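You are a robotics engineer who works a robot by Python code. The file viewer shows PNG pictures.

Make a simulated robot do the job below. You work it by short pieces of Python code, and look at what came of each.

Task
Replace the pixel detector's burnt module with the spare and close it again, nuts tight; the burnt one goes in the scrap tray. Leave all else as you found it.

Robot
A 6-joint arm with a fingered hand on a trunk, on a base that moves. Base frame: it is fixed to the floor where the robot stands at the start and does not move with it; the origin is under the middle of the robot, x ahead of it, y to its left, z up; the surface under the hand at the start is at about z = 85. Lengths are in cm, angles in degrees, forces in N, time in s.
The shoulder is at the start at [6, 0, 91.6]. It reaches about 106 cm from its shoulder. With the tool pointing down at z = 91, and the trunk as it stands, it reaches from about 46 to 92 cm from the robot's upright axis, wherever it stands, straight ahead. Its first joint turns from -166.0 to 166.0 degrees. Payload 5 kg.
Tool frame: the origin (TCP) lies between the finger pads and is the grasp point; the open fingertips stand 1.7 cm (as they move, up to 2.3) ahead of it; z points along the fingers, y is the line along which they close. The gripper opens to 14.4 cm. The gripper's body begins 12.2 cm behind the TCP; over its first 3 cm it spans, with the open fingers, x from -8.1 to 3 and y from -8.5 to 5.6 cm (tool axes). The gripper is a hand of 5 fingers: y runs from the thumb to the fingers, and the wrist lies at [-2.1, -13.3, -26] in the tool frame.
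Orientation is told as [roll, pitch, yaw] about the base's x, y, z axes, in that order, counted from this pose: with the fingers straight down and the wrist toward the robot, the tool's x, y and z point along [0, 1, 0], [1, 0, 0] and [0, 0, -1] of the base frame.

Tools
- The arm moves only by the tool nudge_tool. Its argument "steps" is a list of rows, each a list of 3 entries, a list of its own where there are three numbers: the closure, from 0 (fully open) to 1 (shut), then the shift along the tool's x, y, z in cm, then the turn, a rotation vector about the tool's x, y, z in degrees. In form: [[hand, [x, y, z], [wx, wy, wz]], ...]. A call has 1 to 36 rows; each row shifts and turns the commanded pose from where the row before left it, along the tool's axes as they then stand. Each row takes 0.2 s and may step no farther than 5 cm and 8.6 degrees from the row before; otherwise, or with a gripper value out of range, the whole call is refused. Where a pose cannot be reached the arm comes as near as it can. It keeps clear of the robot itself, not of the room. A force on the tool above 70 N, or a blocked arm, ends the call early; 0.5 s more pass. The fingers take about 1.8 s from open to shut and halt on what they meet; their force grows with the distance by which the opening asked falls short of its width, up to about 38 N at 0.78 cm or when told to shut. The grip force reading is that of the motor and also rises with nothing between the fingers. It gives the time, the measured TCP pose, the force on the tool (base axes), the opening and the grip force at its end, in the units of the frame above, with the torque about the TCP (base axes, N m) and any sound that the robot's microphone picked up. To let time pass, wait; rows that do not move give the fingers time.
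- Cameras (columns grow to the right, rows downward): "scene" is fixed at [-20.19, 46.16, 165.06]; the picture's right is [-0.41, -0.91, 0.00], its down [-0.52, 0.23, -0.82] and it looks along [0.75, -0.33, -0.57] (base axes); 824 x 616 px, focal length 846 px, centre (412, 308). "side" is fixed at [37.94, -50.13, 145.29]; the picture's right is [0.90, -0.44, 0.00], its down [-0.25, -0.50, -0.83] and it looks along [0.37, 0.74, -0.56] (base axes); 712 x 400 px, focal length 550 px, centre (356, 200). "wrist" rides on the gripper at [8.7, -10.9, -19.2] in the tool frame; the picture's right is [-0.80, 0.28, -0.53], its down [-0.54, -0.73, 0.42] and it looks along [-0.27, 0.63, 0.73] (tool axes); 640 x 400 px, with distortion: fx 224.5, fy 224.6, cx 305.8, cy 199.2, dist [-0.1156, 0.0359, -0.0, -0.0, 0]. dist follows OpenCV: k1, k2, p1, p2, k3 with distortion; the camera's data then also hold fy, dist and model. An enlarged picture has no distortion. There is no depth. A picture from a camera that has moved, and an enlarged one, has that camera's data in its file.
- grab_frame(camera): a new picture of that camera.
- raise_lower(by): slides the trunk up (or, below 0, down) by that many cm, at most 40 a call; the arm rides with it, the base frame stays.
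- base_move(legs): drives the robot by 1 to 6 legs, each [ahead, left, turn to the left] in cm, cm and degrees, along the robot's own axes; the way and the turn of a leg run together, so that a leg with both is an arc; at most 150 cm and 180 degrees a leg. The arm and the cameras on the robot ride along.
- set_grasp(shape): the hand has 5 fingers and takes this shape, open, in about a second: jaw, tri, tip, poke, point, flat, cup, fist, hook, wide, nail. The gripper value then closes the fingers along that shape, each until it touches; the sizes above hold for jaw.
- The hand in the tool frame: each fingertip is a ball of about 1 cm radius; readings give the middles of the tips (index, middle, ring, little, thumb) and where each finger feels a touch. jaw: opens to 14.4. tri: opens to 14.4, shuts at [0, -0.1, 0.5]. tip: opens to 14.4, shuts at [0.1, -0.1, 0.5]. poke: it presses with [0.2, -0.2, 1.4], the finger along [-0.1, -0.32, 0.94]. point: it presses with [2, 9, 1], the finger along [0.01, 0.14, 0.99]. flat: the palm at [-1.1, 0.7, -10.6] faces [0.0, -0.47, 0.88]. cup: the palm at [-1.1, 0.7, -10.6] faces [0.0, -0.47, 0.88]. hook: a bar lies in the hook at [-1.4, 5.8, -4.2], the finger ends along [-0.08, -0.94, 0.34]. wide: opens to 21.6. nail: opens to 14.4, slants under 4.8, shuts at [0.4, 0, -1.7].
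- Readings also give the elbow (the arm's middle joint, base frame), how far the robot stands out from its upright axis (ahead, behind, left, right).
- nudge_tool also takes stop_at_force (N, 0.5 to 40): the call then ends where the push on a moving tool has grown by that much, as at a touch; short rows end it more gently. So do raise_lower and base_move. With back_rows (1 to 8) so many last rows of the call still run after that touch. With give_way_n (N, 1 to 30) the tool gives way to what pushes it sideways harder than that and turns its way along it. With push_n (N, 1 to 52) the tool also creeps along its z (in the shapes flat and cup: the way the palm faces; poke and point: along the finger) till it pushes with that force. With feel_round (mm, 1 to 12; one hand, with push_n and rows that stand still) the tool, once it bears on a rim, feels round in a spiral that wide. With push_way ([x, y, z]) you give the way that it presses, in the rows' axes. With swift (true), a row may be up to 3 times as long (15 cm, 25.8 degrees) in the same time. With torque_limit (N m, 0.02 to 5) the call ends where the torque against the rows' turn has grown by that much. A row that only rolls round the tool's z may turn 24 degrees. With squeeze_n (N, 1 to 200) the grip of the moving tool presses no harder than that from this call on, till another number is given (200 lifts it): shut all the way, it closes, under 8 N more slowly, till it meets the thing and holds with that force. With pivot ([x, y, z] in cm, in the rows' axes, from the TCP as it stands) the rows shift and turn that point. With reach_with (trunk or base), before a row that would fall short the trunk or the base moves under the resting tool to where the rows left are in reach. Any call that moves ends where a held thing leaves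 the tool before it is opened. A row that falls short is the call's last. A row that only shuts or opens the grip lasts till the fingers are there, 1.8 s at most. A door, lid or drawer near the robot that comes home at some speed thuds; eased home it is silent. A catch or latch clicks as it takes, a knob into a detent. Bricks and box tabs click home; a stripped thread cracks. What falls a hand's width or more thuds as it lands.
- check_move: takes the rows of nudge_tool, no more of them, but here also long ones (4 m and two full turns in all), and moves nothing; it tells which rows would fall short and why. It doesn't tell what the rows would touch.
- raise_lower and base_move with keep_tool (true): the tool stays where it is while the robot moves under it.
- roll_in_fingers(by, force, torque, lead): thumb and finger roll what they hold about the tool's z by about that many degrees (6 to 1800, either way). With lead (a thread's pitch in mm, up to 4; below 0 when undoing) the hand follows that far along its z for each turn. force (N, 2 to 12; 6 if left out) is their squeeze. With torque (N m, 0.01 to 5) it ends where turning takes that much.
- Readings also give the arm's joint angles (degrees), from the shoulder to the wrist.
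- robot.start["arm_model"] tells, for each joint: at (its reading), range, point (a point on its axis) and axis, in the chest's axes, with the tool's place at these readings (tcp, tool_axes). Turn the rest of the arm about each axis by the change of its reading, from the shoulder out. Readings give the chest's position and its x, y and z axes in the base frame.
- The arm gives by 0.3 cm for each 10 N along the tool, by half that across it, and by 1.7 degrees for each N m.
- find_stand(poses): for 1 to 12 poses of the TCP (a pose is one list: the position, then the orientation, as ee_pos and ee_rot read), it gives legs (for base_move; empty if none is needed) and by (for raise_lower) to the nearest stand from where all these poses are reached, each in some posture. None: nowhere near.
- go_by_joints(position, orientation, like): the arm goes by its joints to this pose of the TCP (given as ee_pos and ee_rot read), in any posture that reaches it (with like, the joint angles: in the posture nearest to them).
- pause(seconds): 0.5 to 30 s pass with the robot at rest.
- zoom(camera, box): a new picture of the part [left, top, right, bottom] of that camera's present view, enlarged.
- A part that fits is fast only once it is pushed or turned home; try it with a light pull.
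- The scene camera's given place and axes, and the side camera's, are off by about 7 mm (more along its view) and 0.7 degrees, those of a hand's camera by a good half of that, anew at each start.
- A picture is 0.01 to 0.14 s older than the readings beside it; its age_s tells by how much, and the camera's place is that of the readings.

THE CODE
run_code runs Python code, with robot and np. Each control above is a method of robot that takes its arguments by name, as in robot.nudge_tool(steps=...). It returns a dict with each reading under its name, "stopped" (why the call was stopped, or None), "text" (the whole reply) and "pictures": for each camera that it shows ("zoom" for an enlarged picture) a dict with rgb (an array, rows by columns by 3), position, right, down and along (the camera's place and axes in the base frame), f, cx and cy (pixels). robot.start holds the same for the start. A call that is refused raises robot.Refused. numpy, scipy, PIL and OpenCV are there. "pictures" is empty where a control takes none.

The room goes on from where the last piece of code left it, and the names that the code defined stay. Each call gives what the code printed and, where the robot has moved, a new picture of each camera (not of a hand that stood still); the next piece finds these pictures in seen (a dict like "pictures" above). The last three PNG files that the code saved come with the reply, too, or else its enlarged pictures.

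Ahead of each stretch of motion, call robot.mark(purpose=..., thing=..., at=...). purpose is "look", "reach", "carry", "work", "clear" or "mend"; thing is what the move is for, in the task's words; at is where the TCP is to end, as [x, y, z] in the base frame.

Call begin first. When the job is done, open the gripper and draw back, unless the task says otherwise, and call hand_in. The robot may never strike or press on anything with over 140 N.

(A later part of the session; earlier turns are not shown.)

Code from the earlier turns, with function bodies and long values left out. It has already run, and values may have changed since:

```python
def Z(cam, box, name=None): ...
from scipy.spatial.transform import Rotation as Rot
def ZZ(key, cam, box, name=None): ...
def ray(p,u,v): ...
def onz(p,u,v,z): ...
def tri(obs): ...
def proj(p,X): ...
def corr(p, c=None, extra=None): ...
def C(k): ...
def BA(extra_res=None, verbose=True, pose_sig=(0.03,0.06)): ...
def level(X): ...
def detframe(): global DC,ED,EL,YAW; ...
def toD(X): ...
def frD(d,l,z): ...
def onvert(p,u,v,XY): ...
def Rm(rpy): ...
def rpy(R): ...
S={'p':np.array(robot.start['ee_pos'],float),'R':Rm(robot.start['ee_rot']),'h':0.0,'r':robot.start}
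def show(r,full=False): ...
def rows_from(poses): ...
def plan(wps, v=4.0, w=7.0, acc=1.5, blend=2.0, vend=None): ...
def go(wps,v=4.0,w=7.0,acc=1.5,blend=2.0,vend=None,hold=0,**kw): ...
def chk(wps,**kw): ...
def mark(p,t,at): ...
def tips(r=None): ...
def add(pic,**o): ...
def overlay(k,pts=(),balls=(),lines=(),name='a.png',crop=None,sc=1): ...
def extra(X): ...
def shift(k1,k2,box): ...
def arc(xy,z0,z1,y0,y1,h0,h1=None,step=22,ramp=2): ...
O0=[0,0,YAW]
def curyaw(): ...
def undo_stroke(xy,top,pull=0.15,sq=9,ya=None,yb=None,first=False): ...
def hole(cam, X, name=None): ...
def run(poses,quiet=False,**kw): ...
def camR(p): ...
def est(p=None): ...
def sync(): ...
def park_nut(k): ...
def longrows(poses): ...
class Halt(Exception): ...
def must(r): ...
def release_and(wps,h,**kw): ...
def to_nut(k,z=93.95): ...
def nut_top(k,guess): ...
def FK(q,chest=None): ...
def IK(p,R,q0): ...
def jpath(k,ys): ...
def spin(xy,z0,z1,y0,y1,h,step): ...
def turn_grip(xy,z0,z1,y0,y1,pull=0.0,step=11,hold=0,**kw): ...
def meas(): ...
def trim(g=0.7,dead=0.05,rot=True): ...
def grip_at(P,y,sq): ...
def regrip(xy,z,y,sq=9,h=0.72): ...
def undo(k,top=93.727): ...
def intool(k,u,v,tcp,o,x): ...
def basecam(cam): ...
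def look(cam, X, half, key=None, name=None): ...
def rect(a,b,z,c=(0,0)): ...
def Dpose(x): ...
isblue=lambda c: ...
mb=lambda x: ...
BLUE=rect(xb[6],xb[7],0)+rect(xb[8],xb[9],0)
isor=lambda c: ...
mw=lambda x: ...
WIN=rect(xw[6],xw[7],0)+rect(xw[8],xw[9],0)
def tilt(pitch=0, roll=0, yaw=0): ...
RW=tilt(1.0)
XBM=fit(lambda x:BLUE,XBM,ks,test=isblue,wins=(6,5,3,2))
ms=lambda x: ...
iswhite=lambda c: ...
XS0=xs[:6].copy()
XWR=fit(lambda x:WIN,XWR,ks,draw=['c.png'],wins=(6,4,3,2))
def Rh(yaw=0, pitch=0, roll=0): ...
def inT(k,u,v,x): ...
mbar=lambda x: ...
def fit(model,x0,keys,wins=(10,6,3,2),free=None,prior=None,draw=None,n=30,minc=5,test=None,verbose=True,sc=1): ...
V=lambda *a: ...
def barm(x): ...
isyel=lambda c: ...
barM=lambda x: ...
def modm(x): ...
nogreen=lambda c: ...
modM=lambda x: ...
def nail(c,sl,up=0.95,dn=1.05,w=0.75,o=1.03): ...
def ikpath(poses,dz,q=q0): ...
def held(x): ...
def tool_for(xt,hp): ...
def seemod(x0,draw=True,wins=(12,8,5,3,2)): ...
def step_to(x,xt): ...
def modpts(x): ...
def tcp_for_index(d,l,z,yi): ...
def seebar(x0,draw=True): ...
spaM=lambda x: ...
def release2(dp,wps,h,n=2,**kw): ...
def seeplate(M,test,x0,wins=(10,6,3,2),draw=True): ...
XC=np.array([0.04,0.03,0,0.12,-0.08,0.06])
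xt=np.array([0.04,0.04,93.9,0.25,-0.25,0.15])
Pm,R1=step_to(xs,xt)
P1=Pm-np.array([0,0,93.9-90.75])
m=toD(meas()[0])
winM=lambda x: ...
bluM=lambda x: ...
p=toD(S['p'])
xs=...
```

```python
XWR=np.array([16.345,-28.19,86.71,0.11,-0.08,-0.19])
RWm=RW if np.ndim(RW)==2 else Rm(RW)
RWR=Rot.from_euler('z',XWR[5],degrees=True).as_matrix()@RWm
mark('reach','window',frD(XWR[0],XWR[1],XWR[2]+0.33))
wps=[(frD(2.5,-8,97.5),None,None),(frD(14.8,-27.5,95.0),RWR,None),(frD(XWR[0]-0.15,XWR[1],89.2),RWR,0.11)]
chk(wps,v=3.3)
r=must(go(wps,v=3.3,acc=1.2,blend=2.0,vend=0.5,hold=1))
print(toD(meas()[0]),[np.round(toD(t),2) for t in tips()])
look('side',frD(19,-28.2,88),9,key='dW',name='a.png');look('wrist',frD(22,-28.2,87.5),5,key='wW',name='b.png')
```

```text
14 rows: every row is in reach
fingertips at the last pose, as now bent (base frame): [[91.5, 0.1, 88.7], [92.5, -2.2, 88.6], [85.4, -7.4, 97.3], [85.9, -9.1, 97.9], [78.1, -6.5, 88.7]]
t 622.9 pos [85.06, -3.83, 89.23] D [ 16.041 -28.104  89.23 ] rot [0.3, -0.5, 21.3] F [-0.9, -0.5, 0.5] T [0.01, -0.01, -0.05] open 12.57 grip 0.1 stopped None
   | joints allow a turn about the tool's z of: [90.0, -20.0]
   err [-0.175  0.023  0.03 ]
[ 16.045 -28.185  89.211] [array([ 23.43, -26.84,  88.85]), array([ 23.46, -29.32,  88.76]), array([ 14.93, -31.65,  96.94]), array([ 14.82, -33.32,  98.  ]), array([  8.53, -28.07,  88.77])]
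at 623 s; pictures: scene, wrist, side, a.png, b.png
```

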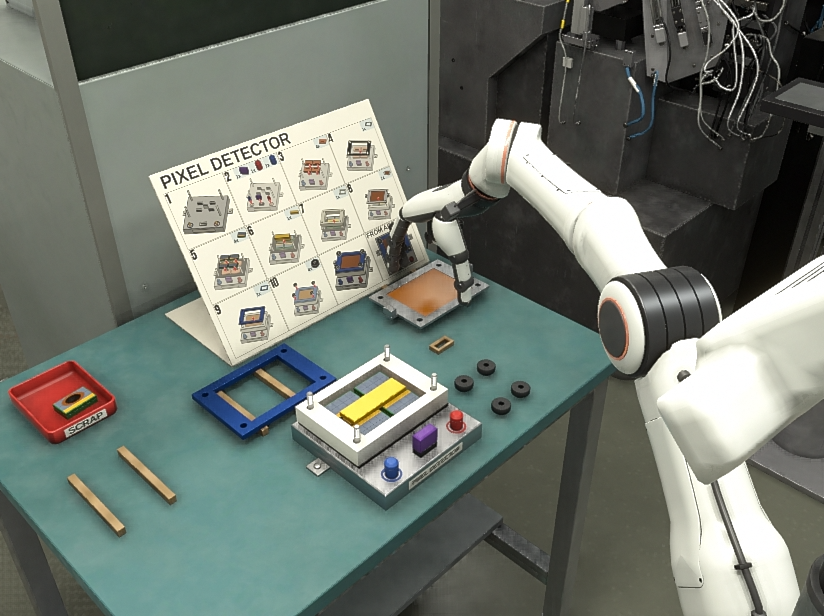

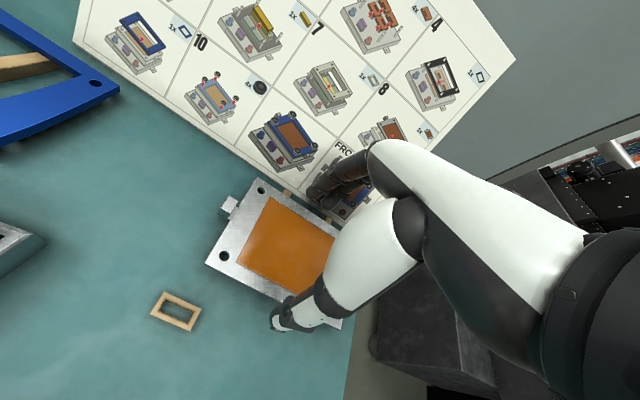

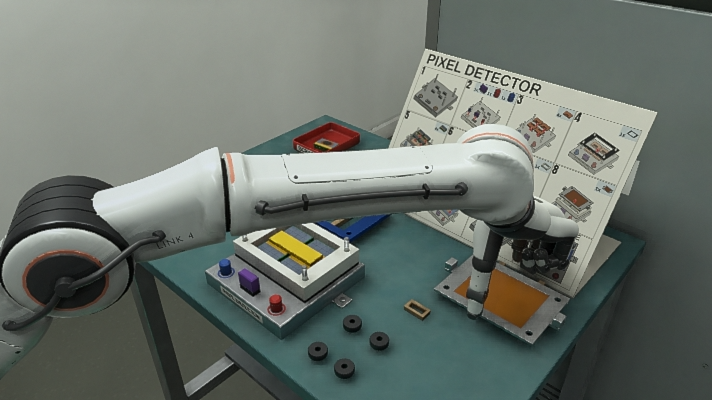

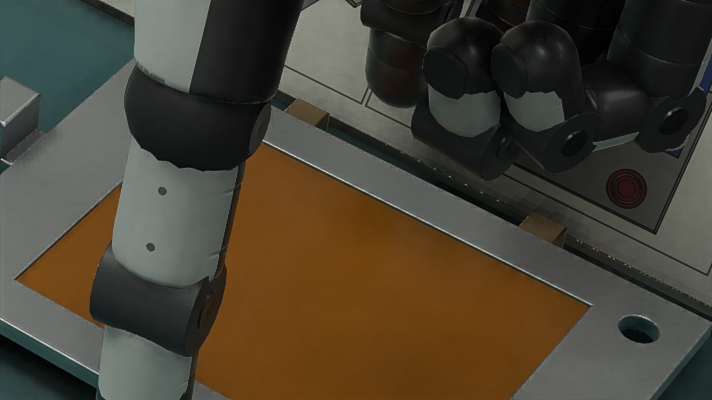

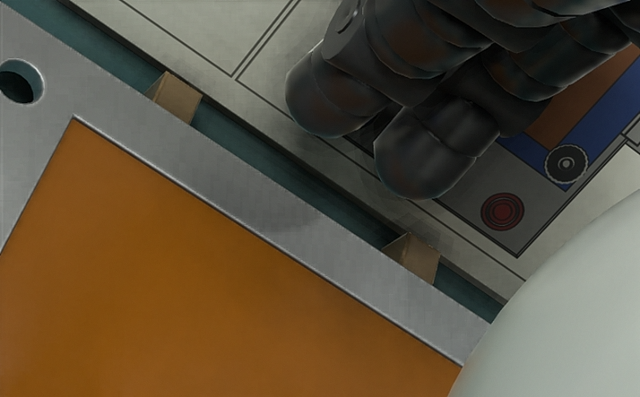

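```python
trim(g=1.0)
tgt=frD(XWR[0]-0.05,XWR[1],XWR[2]+0.30); mid=tgt.copy(); mid[2]=88.3
r=must(go([(mid,RWR,None),(tgt,RWR,None)],v=0.7,acc=0.4,blend=0.4,vend=0.25,stop_at_force=3,hold=1))
print(toD(meas()[0]),[np.round(toD(t),2) for t in tips()])
```

```text
t 624.5 pos [85.27, -3.82, 87.14] D [ 16.24  -28.172  87.14 ] rot [-0.1, -0.9, 21.3] F [0.0, 0.2, 1.0] T [-0.04, -0.08, 0.03] open 12.58 grip 0.0 stopped None
   | touch: [-, [-1.21, 9.55, -0.96], -, -, -]
   | joints allow a turn about the tool's z of: [90.0, -20.0]
   err [-0.058 -0.004  0.13 ]
[ 16.239 -28.232  87.122] [array([ 23.67, -26.92,  86.69]), array([ 23.66, -29.39,  86.73]), array([ 15.08, -31.66,  94.87]), array([ 14.96, -33.33,  95.94]), array([  8.74, -28.14,  86.63])]
at 625 s; pictures: scene, wrist, side
```

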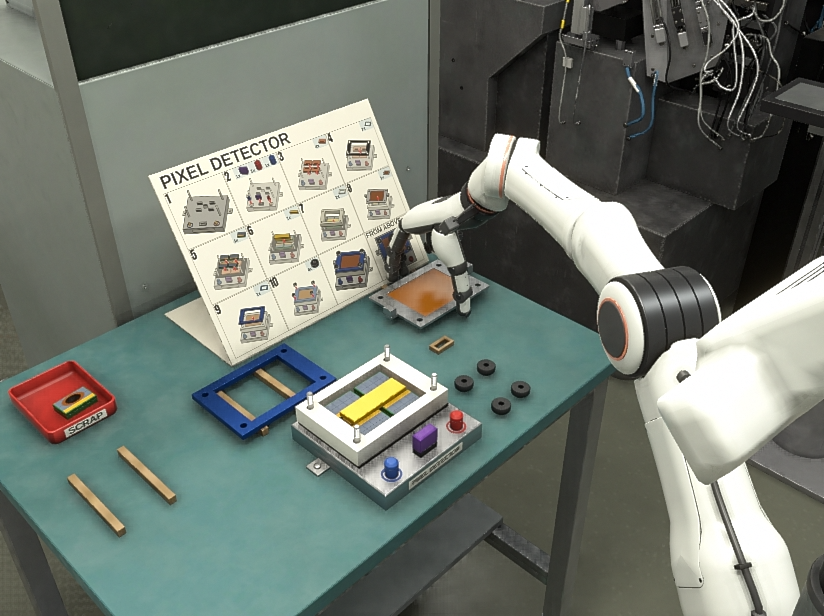

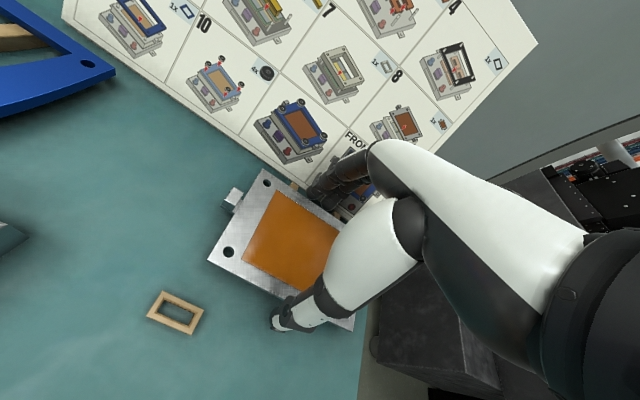

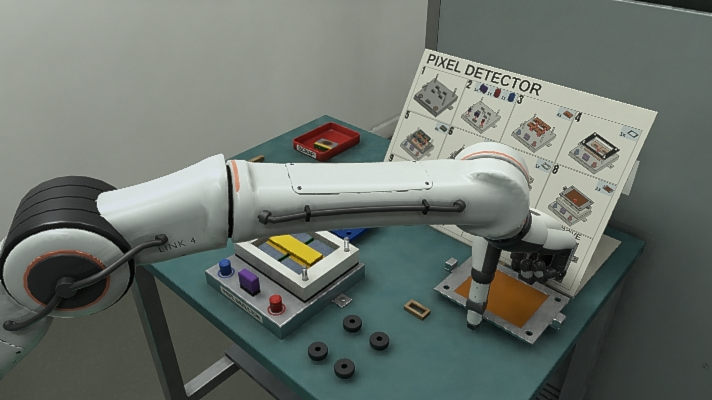

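```python
p1=S['p']-np.array([0,0,0.08])
r=must(run([(p1,S['R'],0.145)]*2))
print(toD(meas()[0]),[np.round(toD(t),2) for t in tips()])
r=must(run([(S['p'],S['R'],1.0)]*5,squeeze_n=10))
print(toD(meas()[0]),[np.round(toD(t),2) for t in tips()])
look('scene',frD(*XWR[:3]),12,key='sW');look('side',frD(*XWR[:3]),13,key='dW')
xw=fit(winM,XWR,['sW','dW'],wins=(6,3,2),draw=['a.png','b.png'])
```

```text
t 625.4 pos [85.44, -3.76, 86.98] D [ 16.42  -28.179  86.98 ] rot [-0.1, -0.8, 21.3] F [0.0, -1.1, 0.7] T [0.03, -0.01, -0.02] open 12.14 grip 0.0 stopped None
   | touch: [-, [-1.16, 9.44, -0.91], -, -, -]
   | joints allow a turn about the tool's z of: [90.0, -20.0]
   err [0.112 0.056 0.05 ]
[ 16.353 -28.214  86.99 ] [array([ 23.66, -27.04,  86.58]), array([ 23.51, -29.45,  86.5 ]), array([ 15.27, -31.6 ,  94.86]), array([ 15.13, -33.32,  95.77]), array([  9.09, -28.14,  86.47])]
t 627.0 pos [85.43, -3.77, 86.97] D [ 16.407 -28.185  86.97 ] rot [-0.1, -0.9, 21.3] F [-0.9, -0.6, 0.5] T [-0.01, -0.02, 0.01] open 11.6 grip 10.1 stopped None
   | mean force: [-0.25, -0.18, -0.09]
   | touch: [[1.23, 5.95, 0.59], [-1.23, 5.98, 0.54], -, -, [0.05, -6.01, 0.37]]
   | joints allow a turn about the tool's z of: [90.0, -20.0]
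   err [0.102 0.046 0.04 ]
[ 16.341 -28.224  86.982] [array([ 23.23, -27.04,  86.51]), array([ 23.18, -29.43,  86.54]), array([ 15.38, -31.68,  95.95]), array([ 15.33, -33.38,  96.75]), array([  9.52, -28.19,  86.41])]
fit [ 16.457 -28.165  86.72    0.084  -0.083  -0.245] n [193, 192] inl 0.96 med 0.24
at 627 s; pictures: scene, wrist, side, a.png, b.png
```

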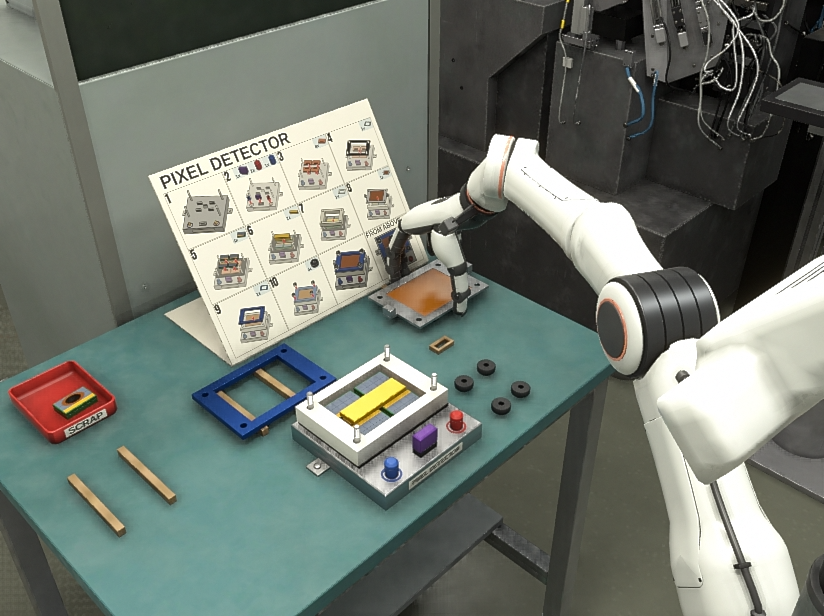

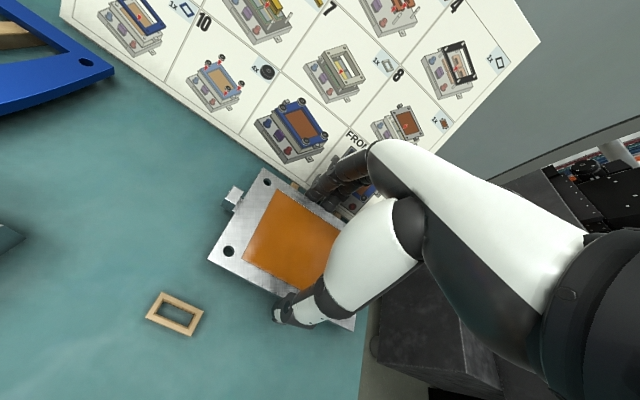

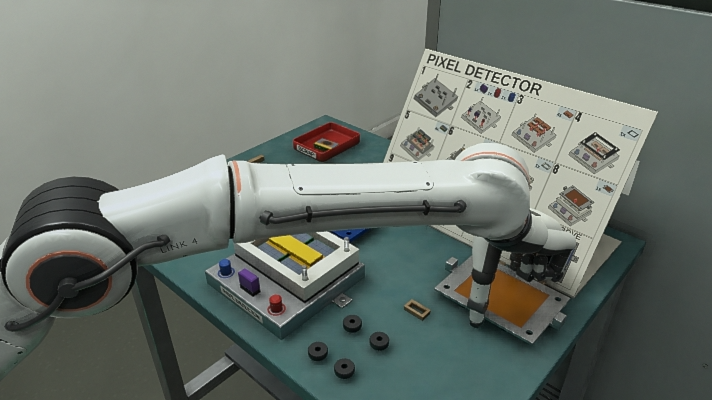

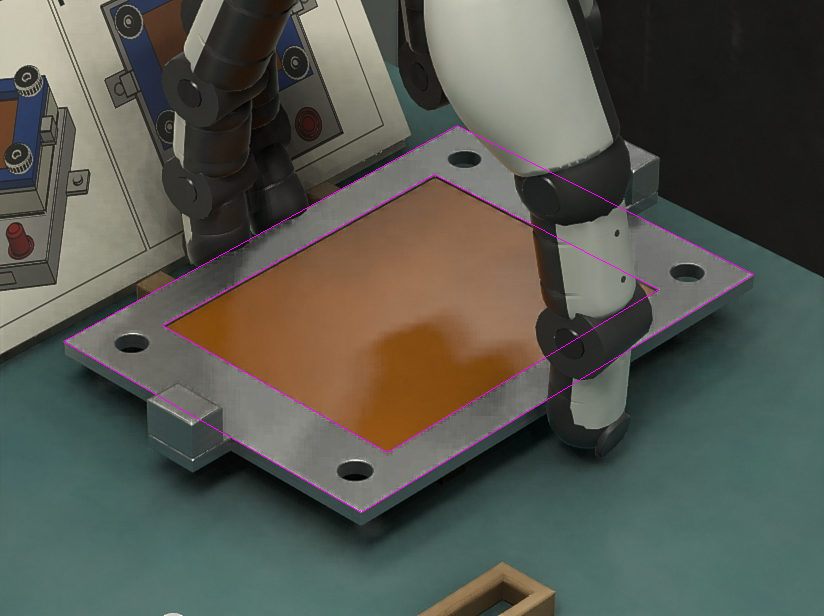

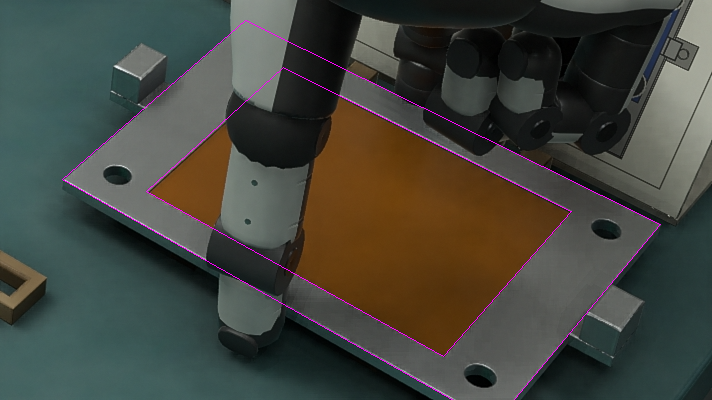

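```python
hp=held(xw); p=toD(S['p'])
xt=XC.copy(); xt[2]=94.35
P1,R1=tool_for(xt,hp); q=toD(P1)
mark('carry','window',P1-np.array([0,0,94.35-91.32]))
wps=[(frD(p[0]-0.1,p[1],88.5),None,None),(frD(p[0]-2,p[1]+1,95.0),None,None),(frD(p[0]-7,p[1]+8,97.3),None,None),(frD(q[0],q[1],97.3),R1,None),(P1,R1,None)]
r=must(go(wps,v=2.8,acc=0.7,blend=1.5,vend=0.35,hold=2))
xw=seeplate(winM,None,xt,wins=(12,8,5,3,2))
```

```text
t 631.7 pos [59.76, 16.55, 94.46] D [ 0.045  0.173 94.46 ] rot [0.0, -0.7, 21.7] F [-0.7, 0.8, -1.1] T [0.03, 0.02, -0.02] open 11.58 grip 10.5 stopped None
   | mean force: [0.52, 0.16, -2.3]
   | touch: [[1.2, 5.99, 0.67], [-1.21, 5.95, 0.57], -, -, [-0.01, -6.06, 0.3]]
   | joints allow a turn about the tool's z of: [140.0, -110.0]
   err [ 0.093  0.218 -0.1  ]
fit [ 0.118  0.144 94.149 -0.04   0.151  0.155] n [182, 181] inl 0.94 med 0.27
at 632 s; pictures: scene, wrist, side, c.png, a.png, b.png
```

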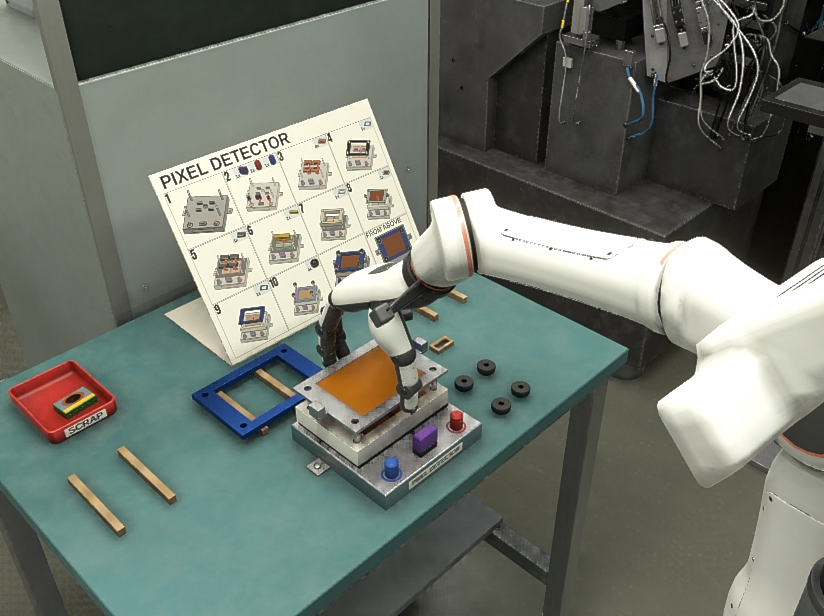

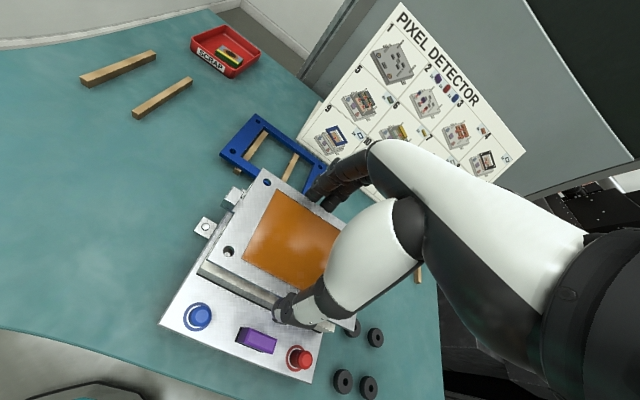

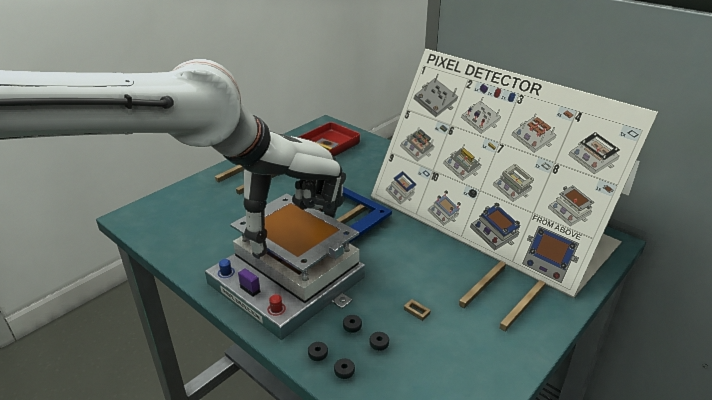

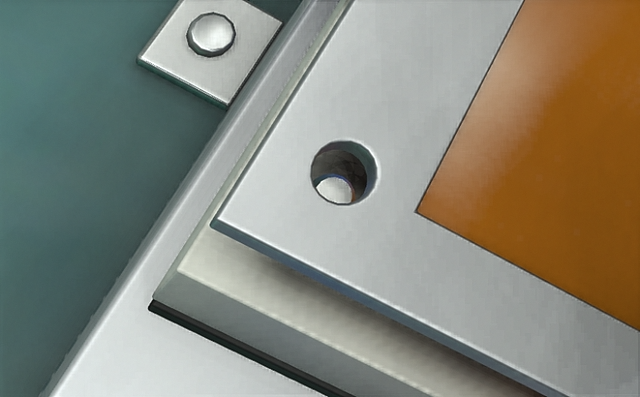

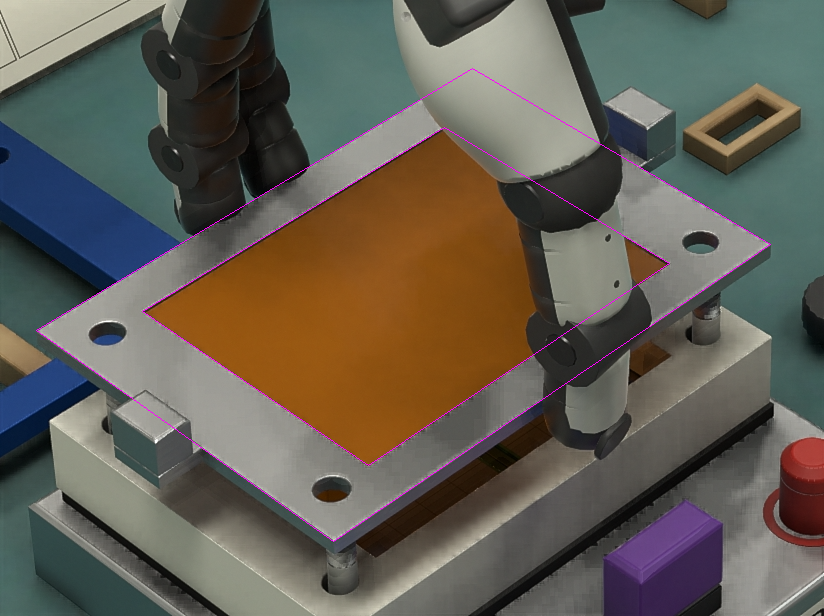

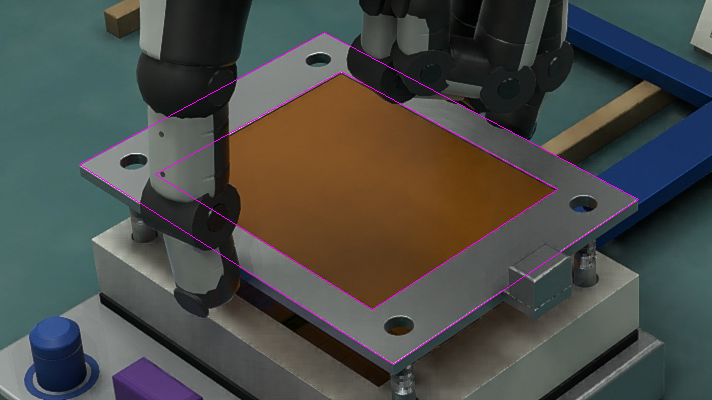

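```python
p=toD(S['p'])
r=go([(frD(p[0]-0.05,p[1]-0.07,p[2]-0.15),None,None),(frD(p[0]-0.05,p[1]-0.07,p[2]-1.1),None,None)],v=0.22,acc=0.2,blend=0.08,stop_at_force=3,hold=1)
m=toD(meas()[0])
xw=seeplate(winM,None,[0.05,0.05,m[2]-0.3,0,0.1,0.1],wins=(12,8,5,3,2))
```

```text
t 633.3 pos [59.84, 16.54, 93.38] D [ 0.116  0.134 93.38 ] rot [-0.1, -0.7, 21.7] F [-0.6, -0.9, -1.5] T [-0.02, 0.0, -0.02] open 11.58 grip 9.4 stopped None
   | touch: [[1.16, 5.99, 0.62], [-1.21, 5.98, 0.49], -, -, [0.05, -6.05, 0.3]]
   | joints allow a turn about the tool's z of: [140.0, -110.0]
   err [ 0.194  0.291 -0.08 ]
fit [ 0.023  0.068 93.1   -0.073  0.161  0.132] n [179, 173] inl 0.97 med 0.26
at 633 s; pictures: scene, wrist, side, c.png, a.png, b.png
```

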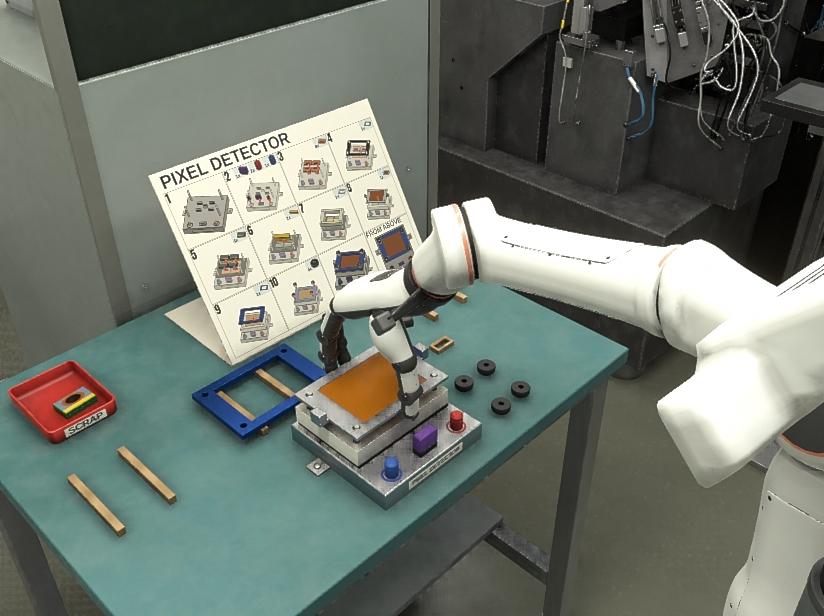

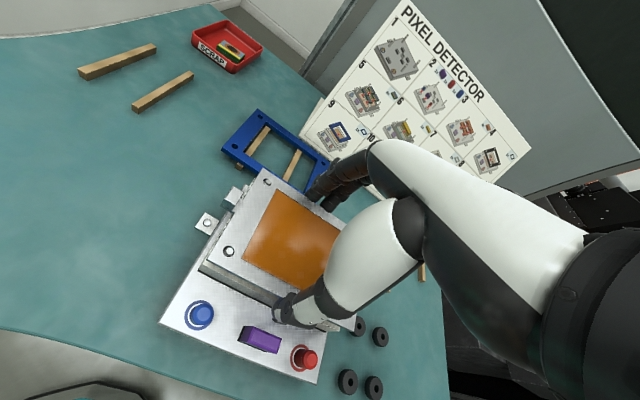

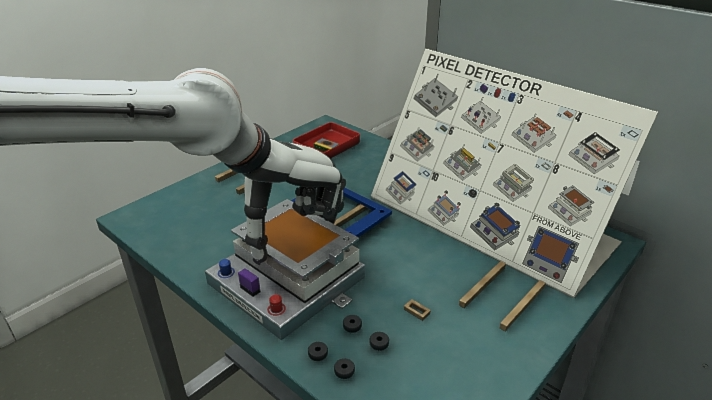

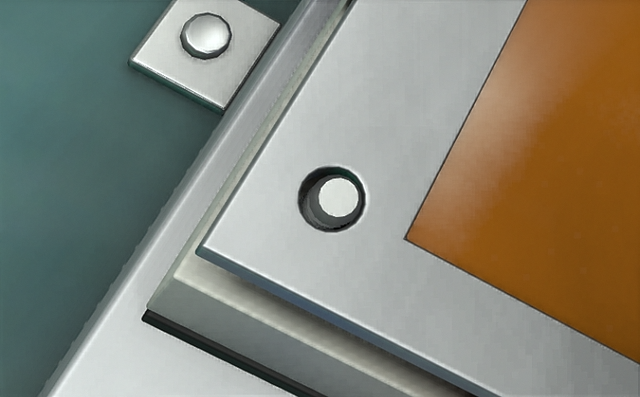

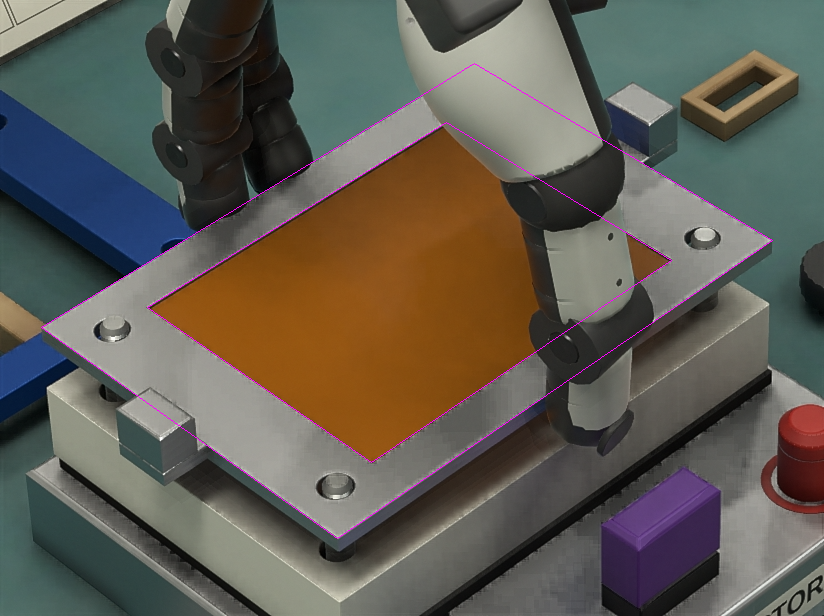

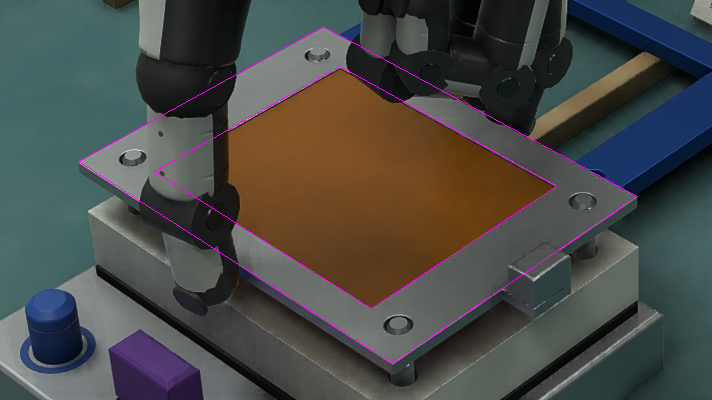

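```python
p=toD(S['p'])
r=go([(frD(p[0]+0.02,p[1]-0.01,p[2]-(xw[2]-91.32)),None,None)],v=0.28,acc=0.2,vend=0.08,stop_at_force=4,hold=1)
m=toD(meas()[0])
xw=seeplate(winM,None,[0.05,0.05,max(m[2]-0.28,91.32),0,0.1,0.1],wins=(12,8,5,3,2))
print([np.round(toD(t),2) for t in tips()])
```

```text
t 635.2 pos [59.67, 16.4, 92.38] D [-0.094  0.066 92.38 ] rot [0.0, -0.8, 21.7] F [-0.8, 0.4, -0.5] T [-0.01, -0.04, 0.04] open 11.53 grip 9.9 stopped stopped in row 7: the force on the tool changed by as much as was asked; the commanded pose now lies on the row's line, as far along as the tool got
   | touch: [[1.26, 5.98, 0.62], [-1.22, 6.02, 0.47], -, -, [0.02, -5.98, 0.31]]
   | joints allow a turn about the tool's z of: [150.0, -110.0]
   | stopped in row 7: the force on the tool changed by as much as was asked; the commanded pose now lies on the row's line, as far along as the tool got
   err [0.001 0.153 0.7  ]
fit [-0.01   0.083 92.167  0.12  -0.062  0.163] n [178, 173] inl 0.96 med 0.27
[array([ 6.72,  1.26, 91.92]), array([ 6.71, -1.18, 91.88]), array([ -0.84,  -3.55, 101.68]), array([ -0.93,  -5.27, 102.39]), array([-6.98,  0.12, 91.87])]
at 635 s; pictures: scene, wrist, side, c.png, a.png, b.png
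```

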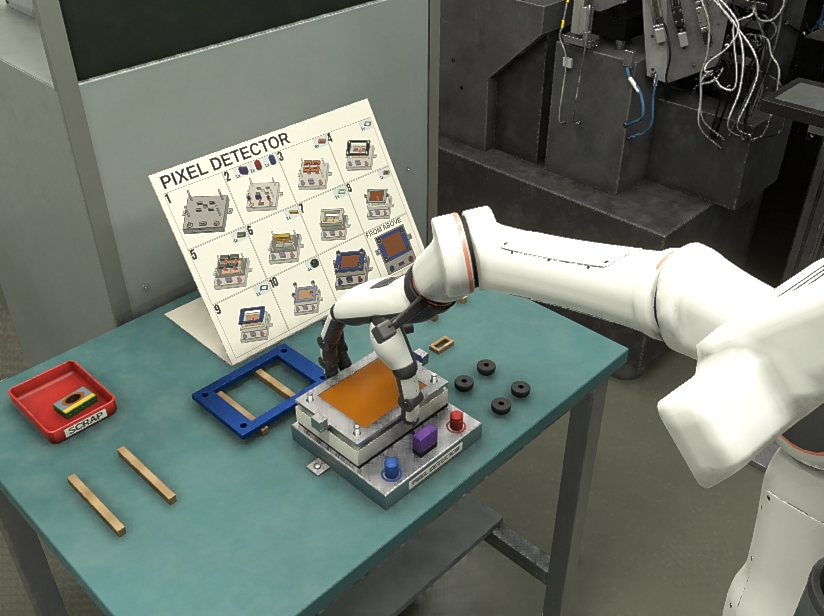

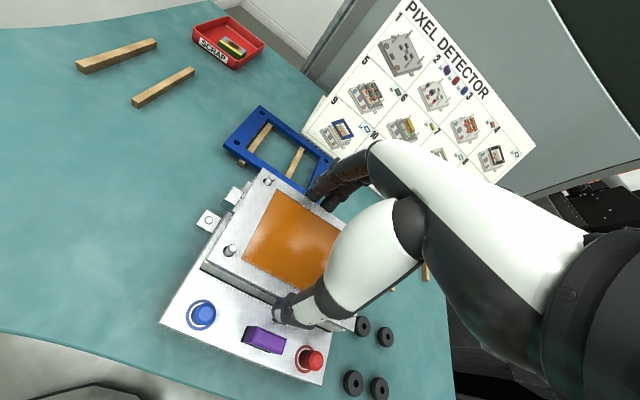

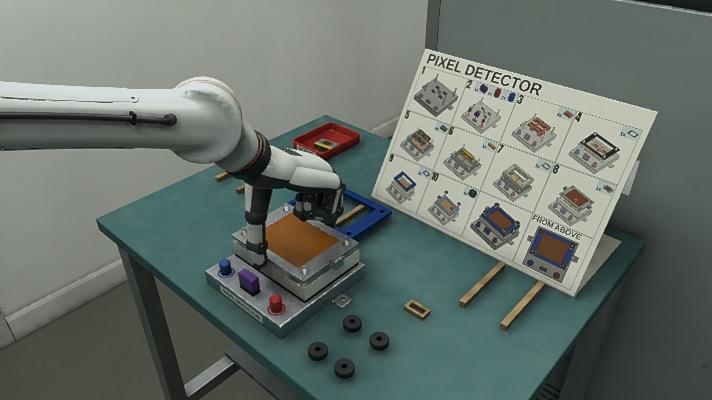

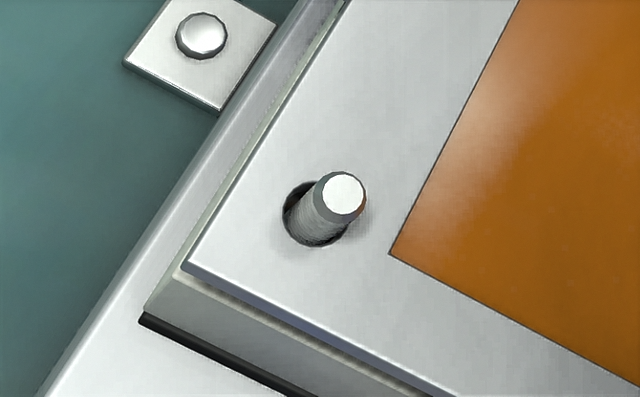

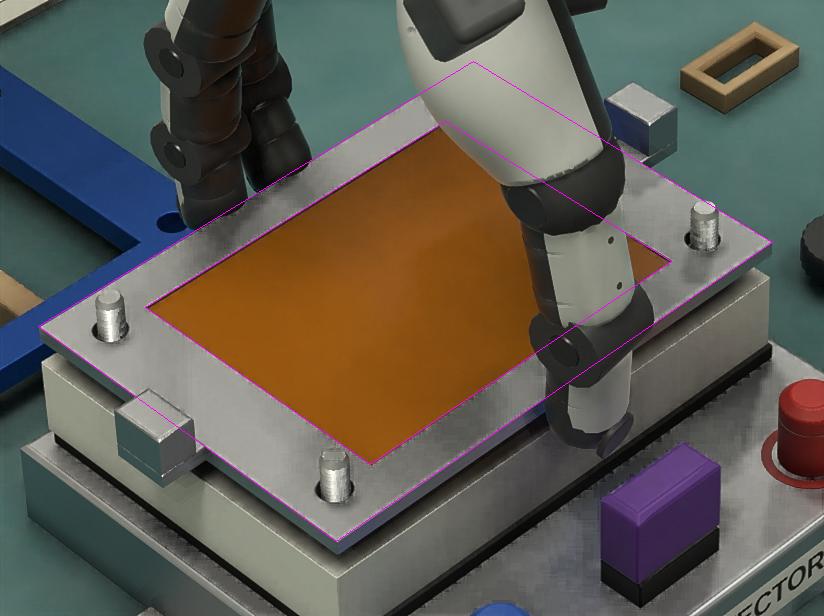

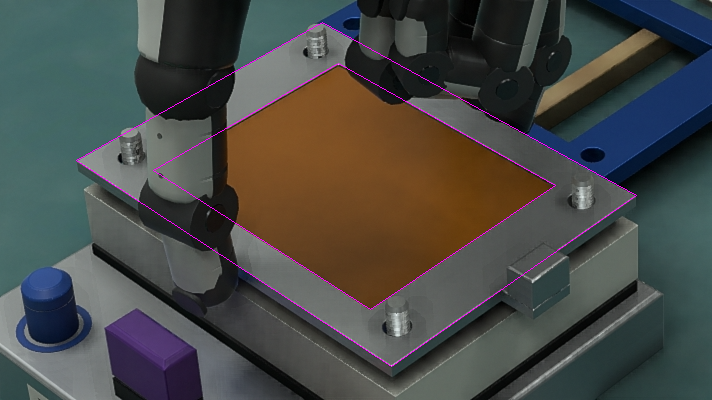

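```python
p=toD(S['p'])
r=go([(frD(p[0]+0.09,p[1]-0.03,p[2]+0.02),None,None),(frD(p[0]+0.09,p[1]-0.03,p[2]-(xw[2]-91.30)),None,None)],v=0.2,acc=0.2,blend=0.05,vend=0.08,stop_at_force=5,hold=1)
m=toD(meas()[0])
xw=seeplate(winM,None,[0.05,0.05,max(m[2]-0.25,91.32),0,0.1,0.1],wins=(12,8,5,3,2))
print([np.round(toD(t),2) for t in tips()])
```

```text
t 637.5 pos [59.94, 16.45, 91.62] D [ 0.176  0.013 91.62 ] rot [0.0, -0.8, 21.7] F [-1.0, 0.8, 1.6] T [0.03, -0.05, 0.0] open 11.54 grip 9.8 stopped None
   | touch: [[1.08, 6.0, 0.52], [-1.19, 5.98, 0.67], -, -, [0.02, -5.95, 0.43]]
   | joints allow a turn about the tool's z of: [150.0, -110.0]
   err [0.114 0.069 0.075]
fit [ 0.045 -0.067 91.319  0.136 -0.077 -0.095] n [182, 175] inl 0.93 med 0.28
[array([ 6.97,  1.15, 91.12]), array([ 6.98, -1.23, 91.12]), array([ -0.57,  -3.61, 100.92]), array([ -0.66,  -5.33, 101.63]), array([-6.71,  0.07, 91.11])]
at 638 s; pictures: scene, wrist, side, c.png, a.png, b.png
```

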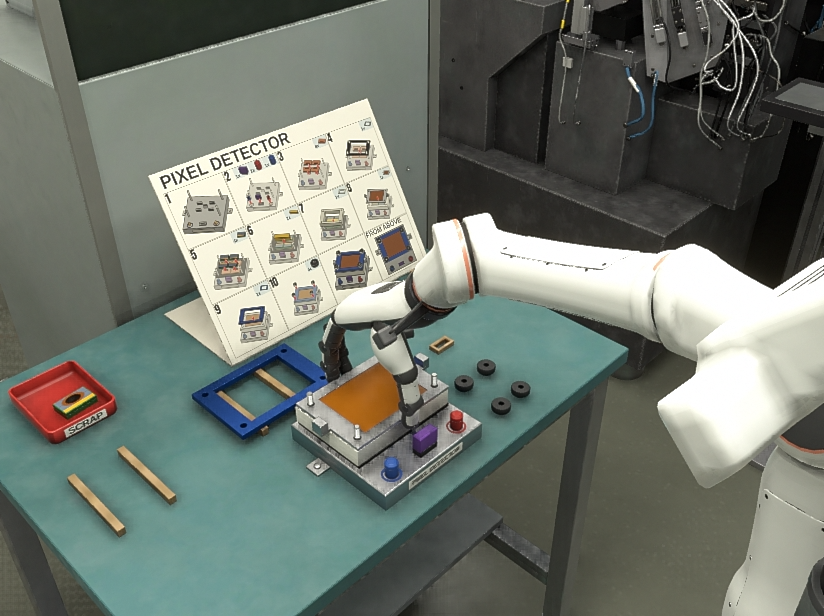

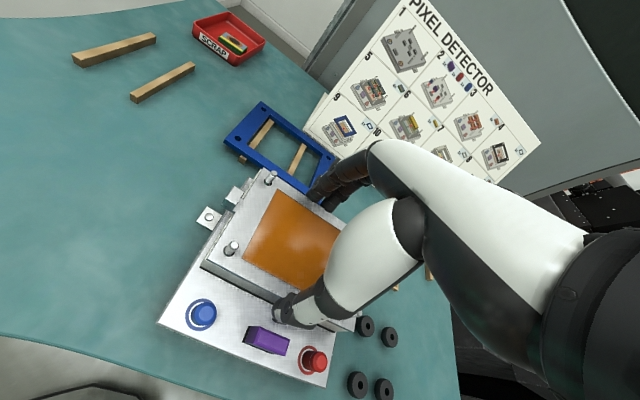

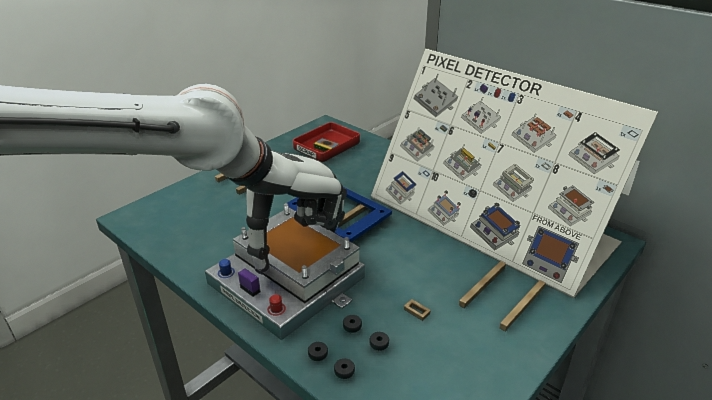

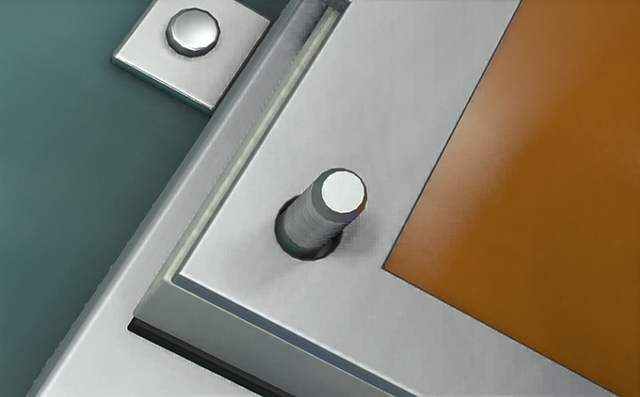

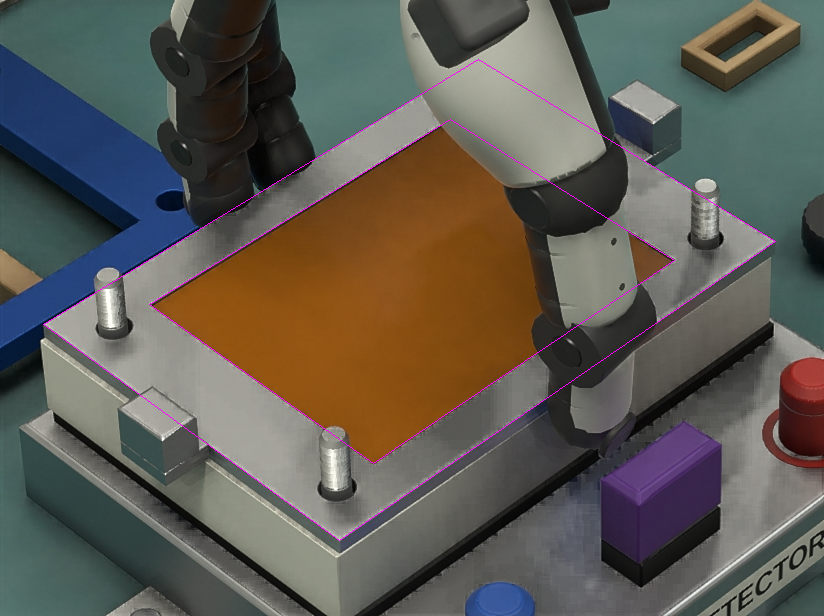

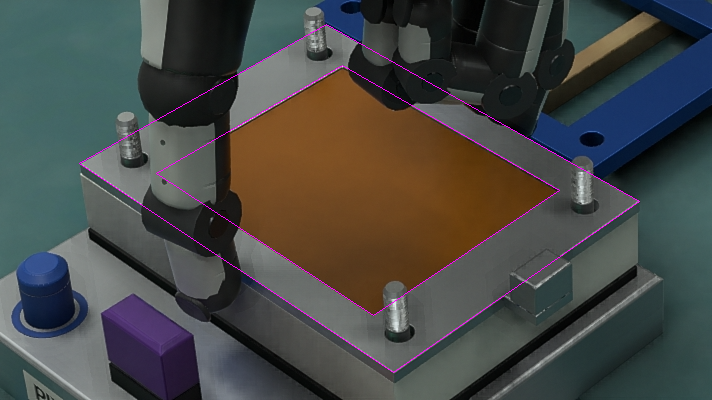

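```python
p=toD(S['p'])
look('side',frD(*XBM[:3]),13,key='dB');look('scene',frD(*XBM[:3]),12,key='sB')
xb=fit(bluM,XBM,['sB','dB'],wins=(6,3,2),test=isblue)
O0m=Rm(O0) if np.ndim(O0)==1 else O0
RBM=Rot.from_euler('z',XBM[5],degrees=True).as_matrix()@RWm
mark('clear','window',frD(p[0]+0.1,p[1],96.5))
r=release2(0.1*np.r_[ED[:2],0],[(frD(p[0]+0.1,p[1],95.8),None,0.11)],0.11,n=2,v=3,acc=1.2,vend=3,hold=0)
mark('reach','blue frame',frD(XBM[0],XBM[1],XBM[2]+0.1))
wps=[(frD(2.5,1,97.2),None,None),(frD(XBM[0]-0.3,XBM[1],97.0),RBM,None),(frD(XBM[0]-0.1,XBM[1],89.5),RBM,0.11)]
r=must(go(wps,v=3.0,acc=1.2,blend=1.5,vend=0.5,hold=1))
print(toD(meas()[0]),[np.round(toD(t),2) for t in tips()])
look('side',frD(*XBM[:3]),13,key='dB');look('scene',frD(*XBM[:3]),12,key='sB')
xb=fit(bluM,XBM,['sB','dB'],wins=(6,3,2),test=isblue,draw=['a.png','b.png'])
```

```text
fit [16.075  6.177 87.166  0.141 -0.033  0.026] n [218, 118] inl 1.00 med 0.22
t 639.0 pos [59.69, 16.37, 95.56] D [-0.086  0.031 95.56 ] rot [-0.1, -0.7, 21.7] F [-0.1, -0.2, -0.6] T [0.07, 0.01, -0.01] open 12.66 grip 0.0 stopped None
   | joints allow a turn about the tool's z of: [140.0, -110.0]
   err [-0.229 -0.048 -0.24 ]
t 642.7 pos [72.45, 28.08, 89.46] D [16.094  6.207 89.46 ] rot [-0.1, -0.7, 21.7] F [-0.3, -0.3, 0.9] T [-0.01, 0.01, 0.0] open 12.66 grip 0.1 stopped None
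   | joints allow a turn about the tool's z of: [90.0, -80.0]
   err [ 0.104  0.075 -0.04 ]
[16.109  6.16  89.404] [array([23.53,  7.49, 88.99]), array([23.42,  5.05, 88.96]), array([15.02,  2.7 , 97.36]), array([14.72,  1.02, 98.26]), array([ 8.59,  6.23, 88.98])]
fit [16.074  6.174 87.162  0.146 -0.076  0.048] n [194, 174] inl 0.97 med 0.23
at 643 s; pictures: scene, wrist, side, a.png, b.png
```

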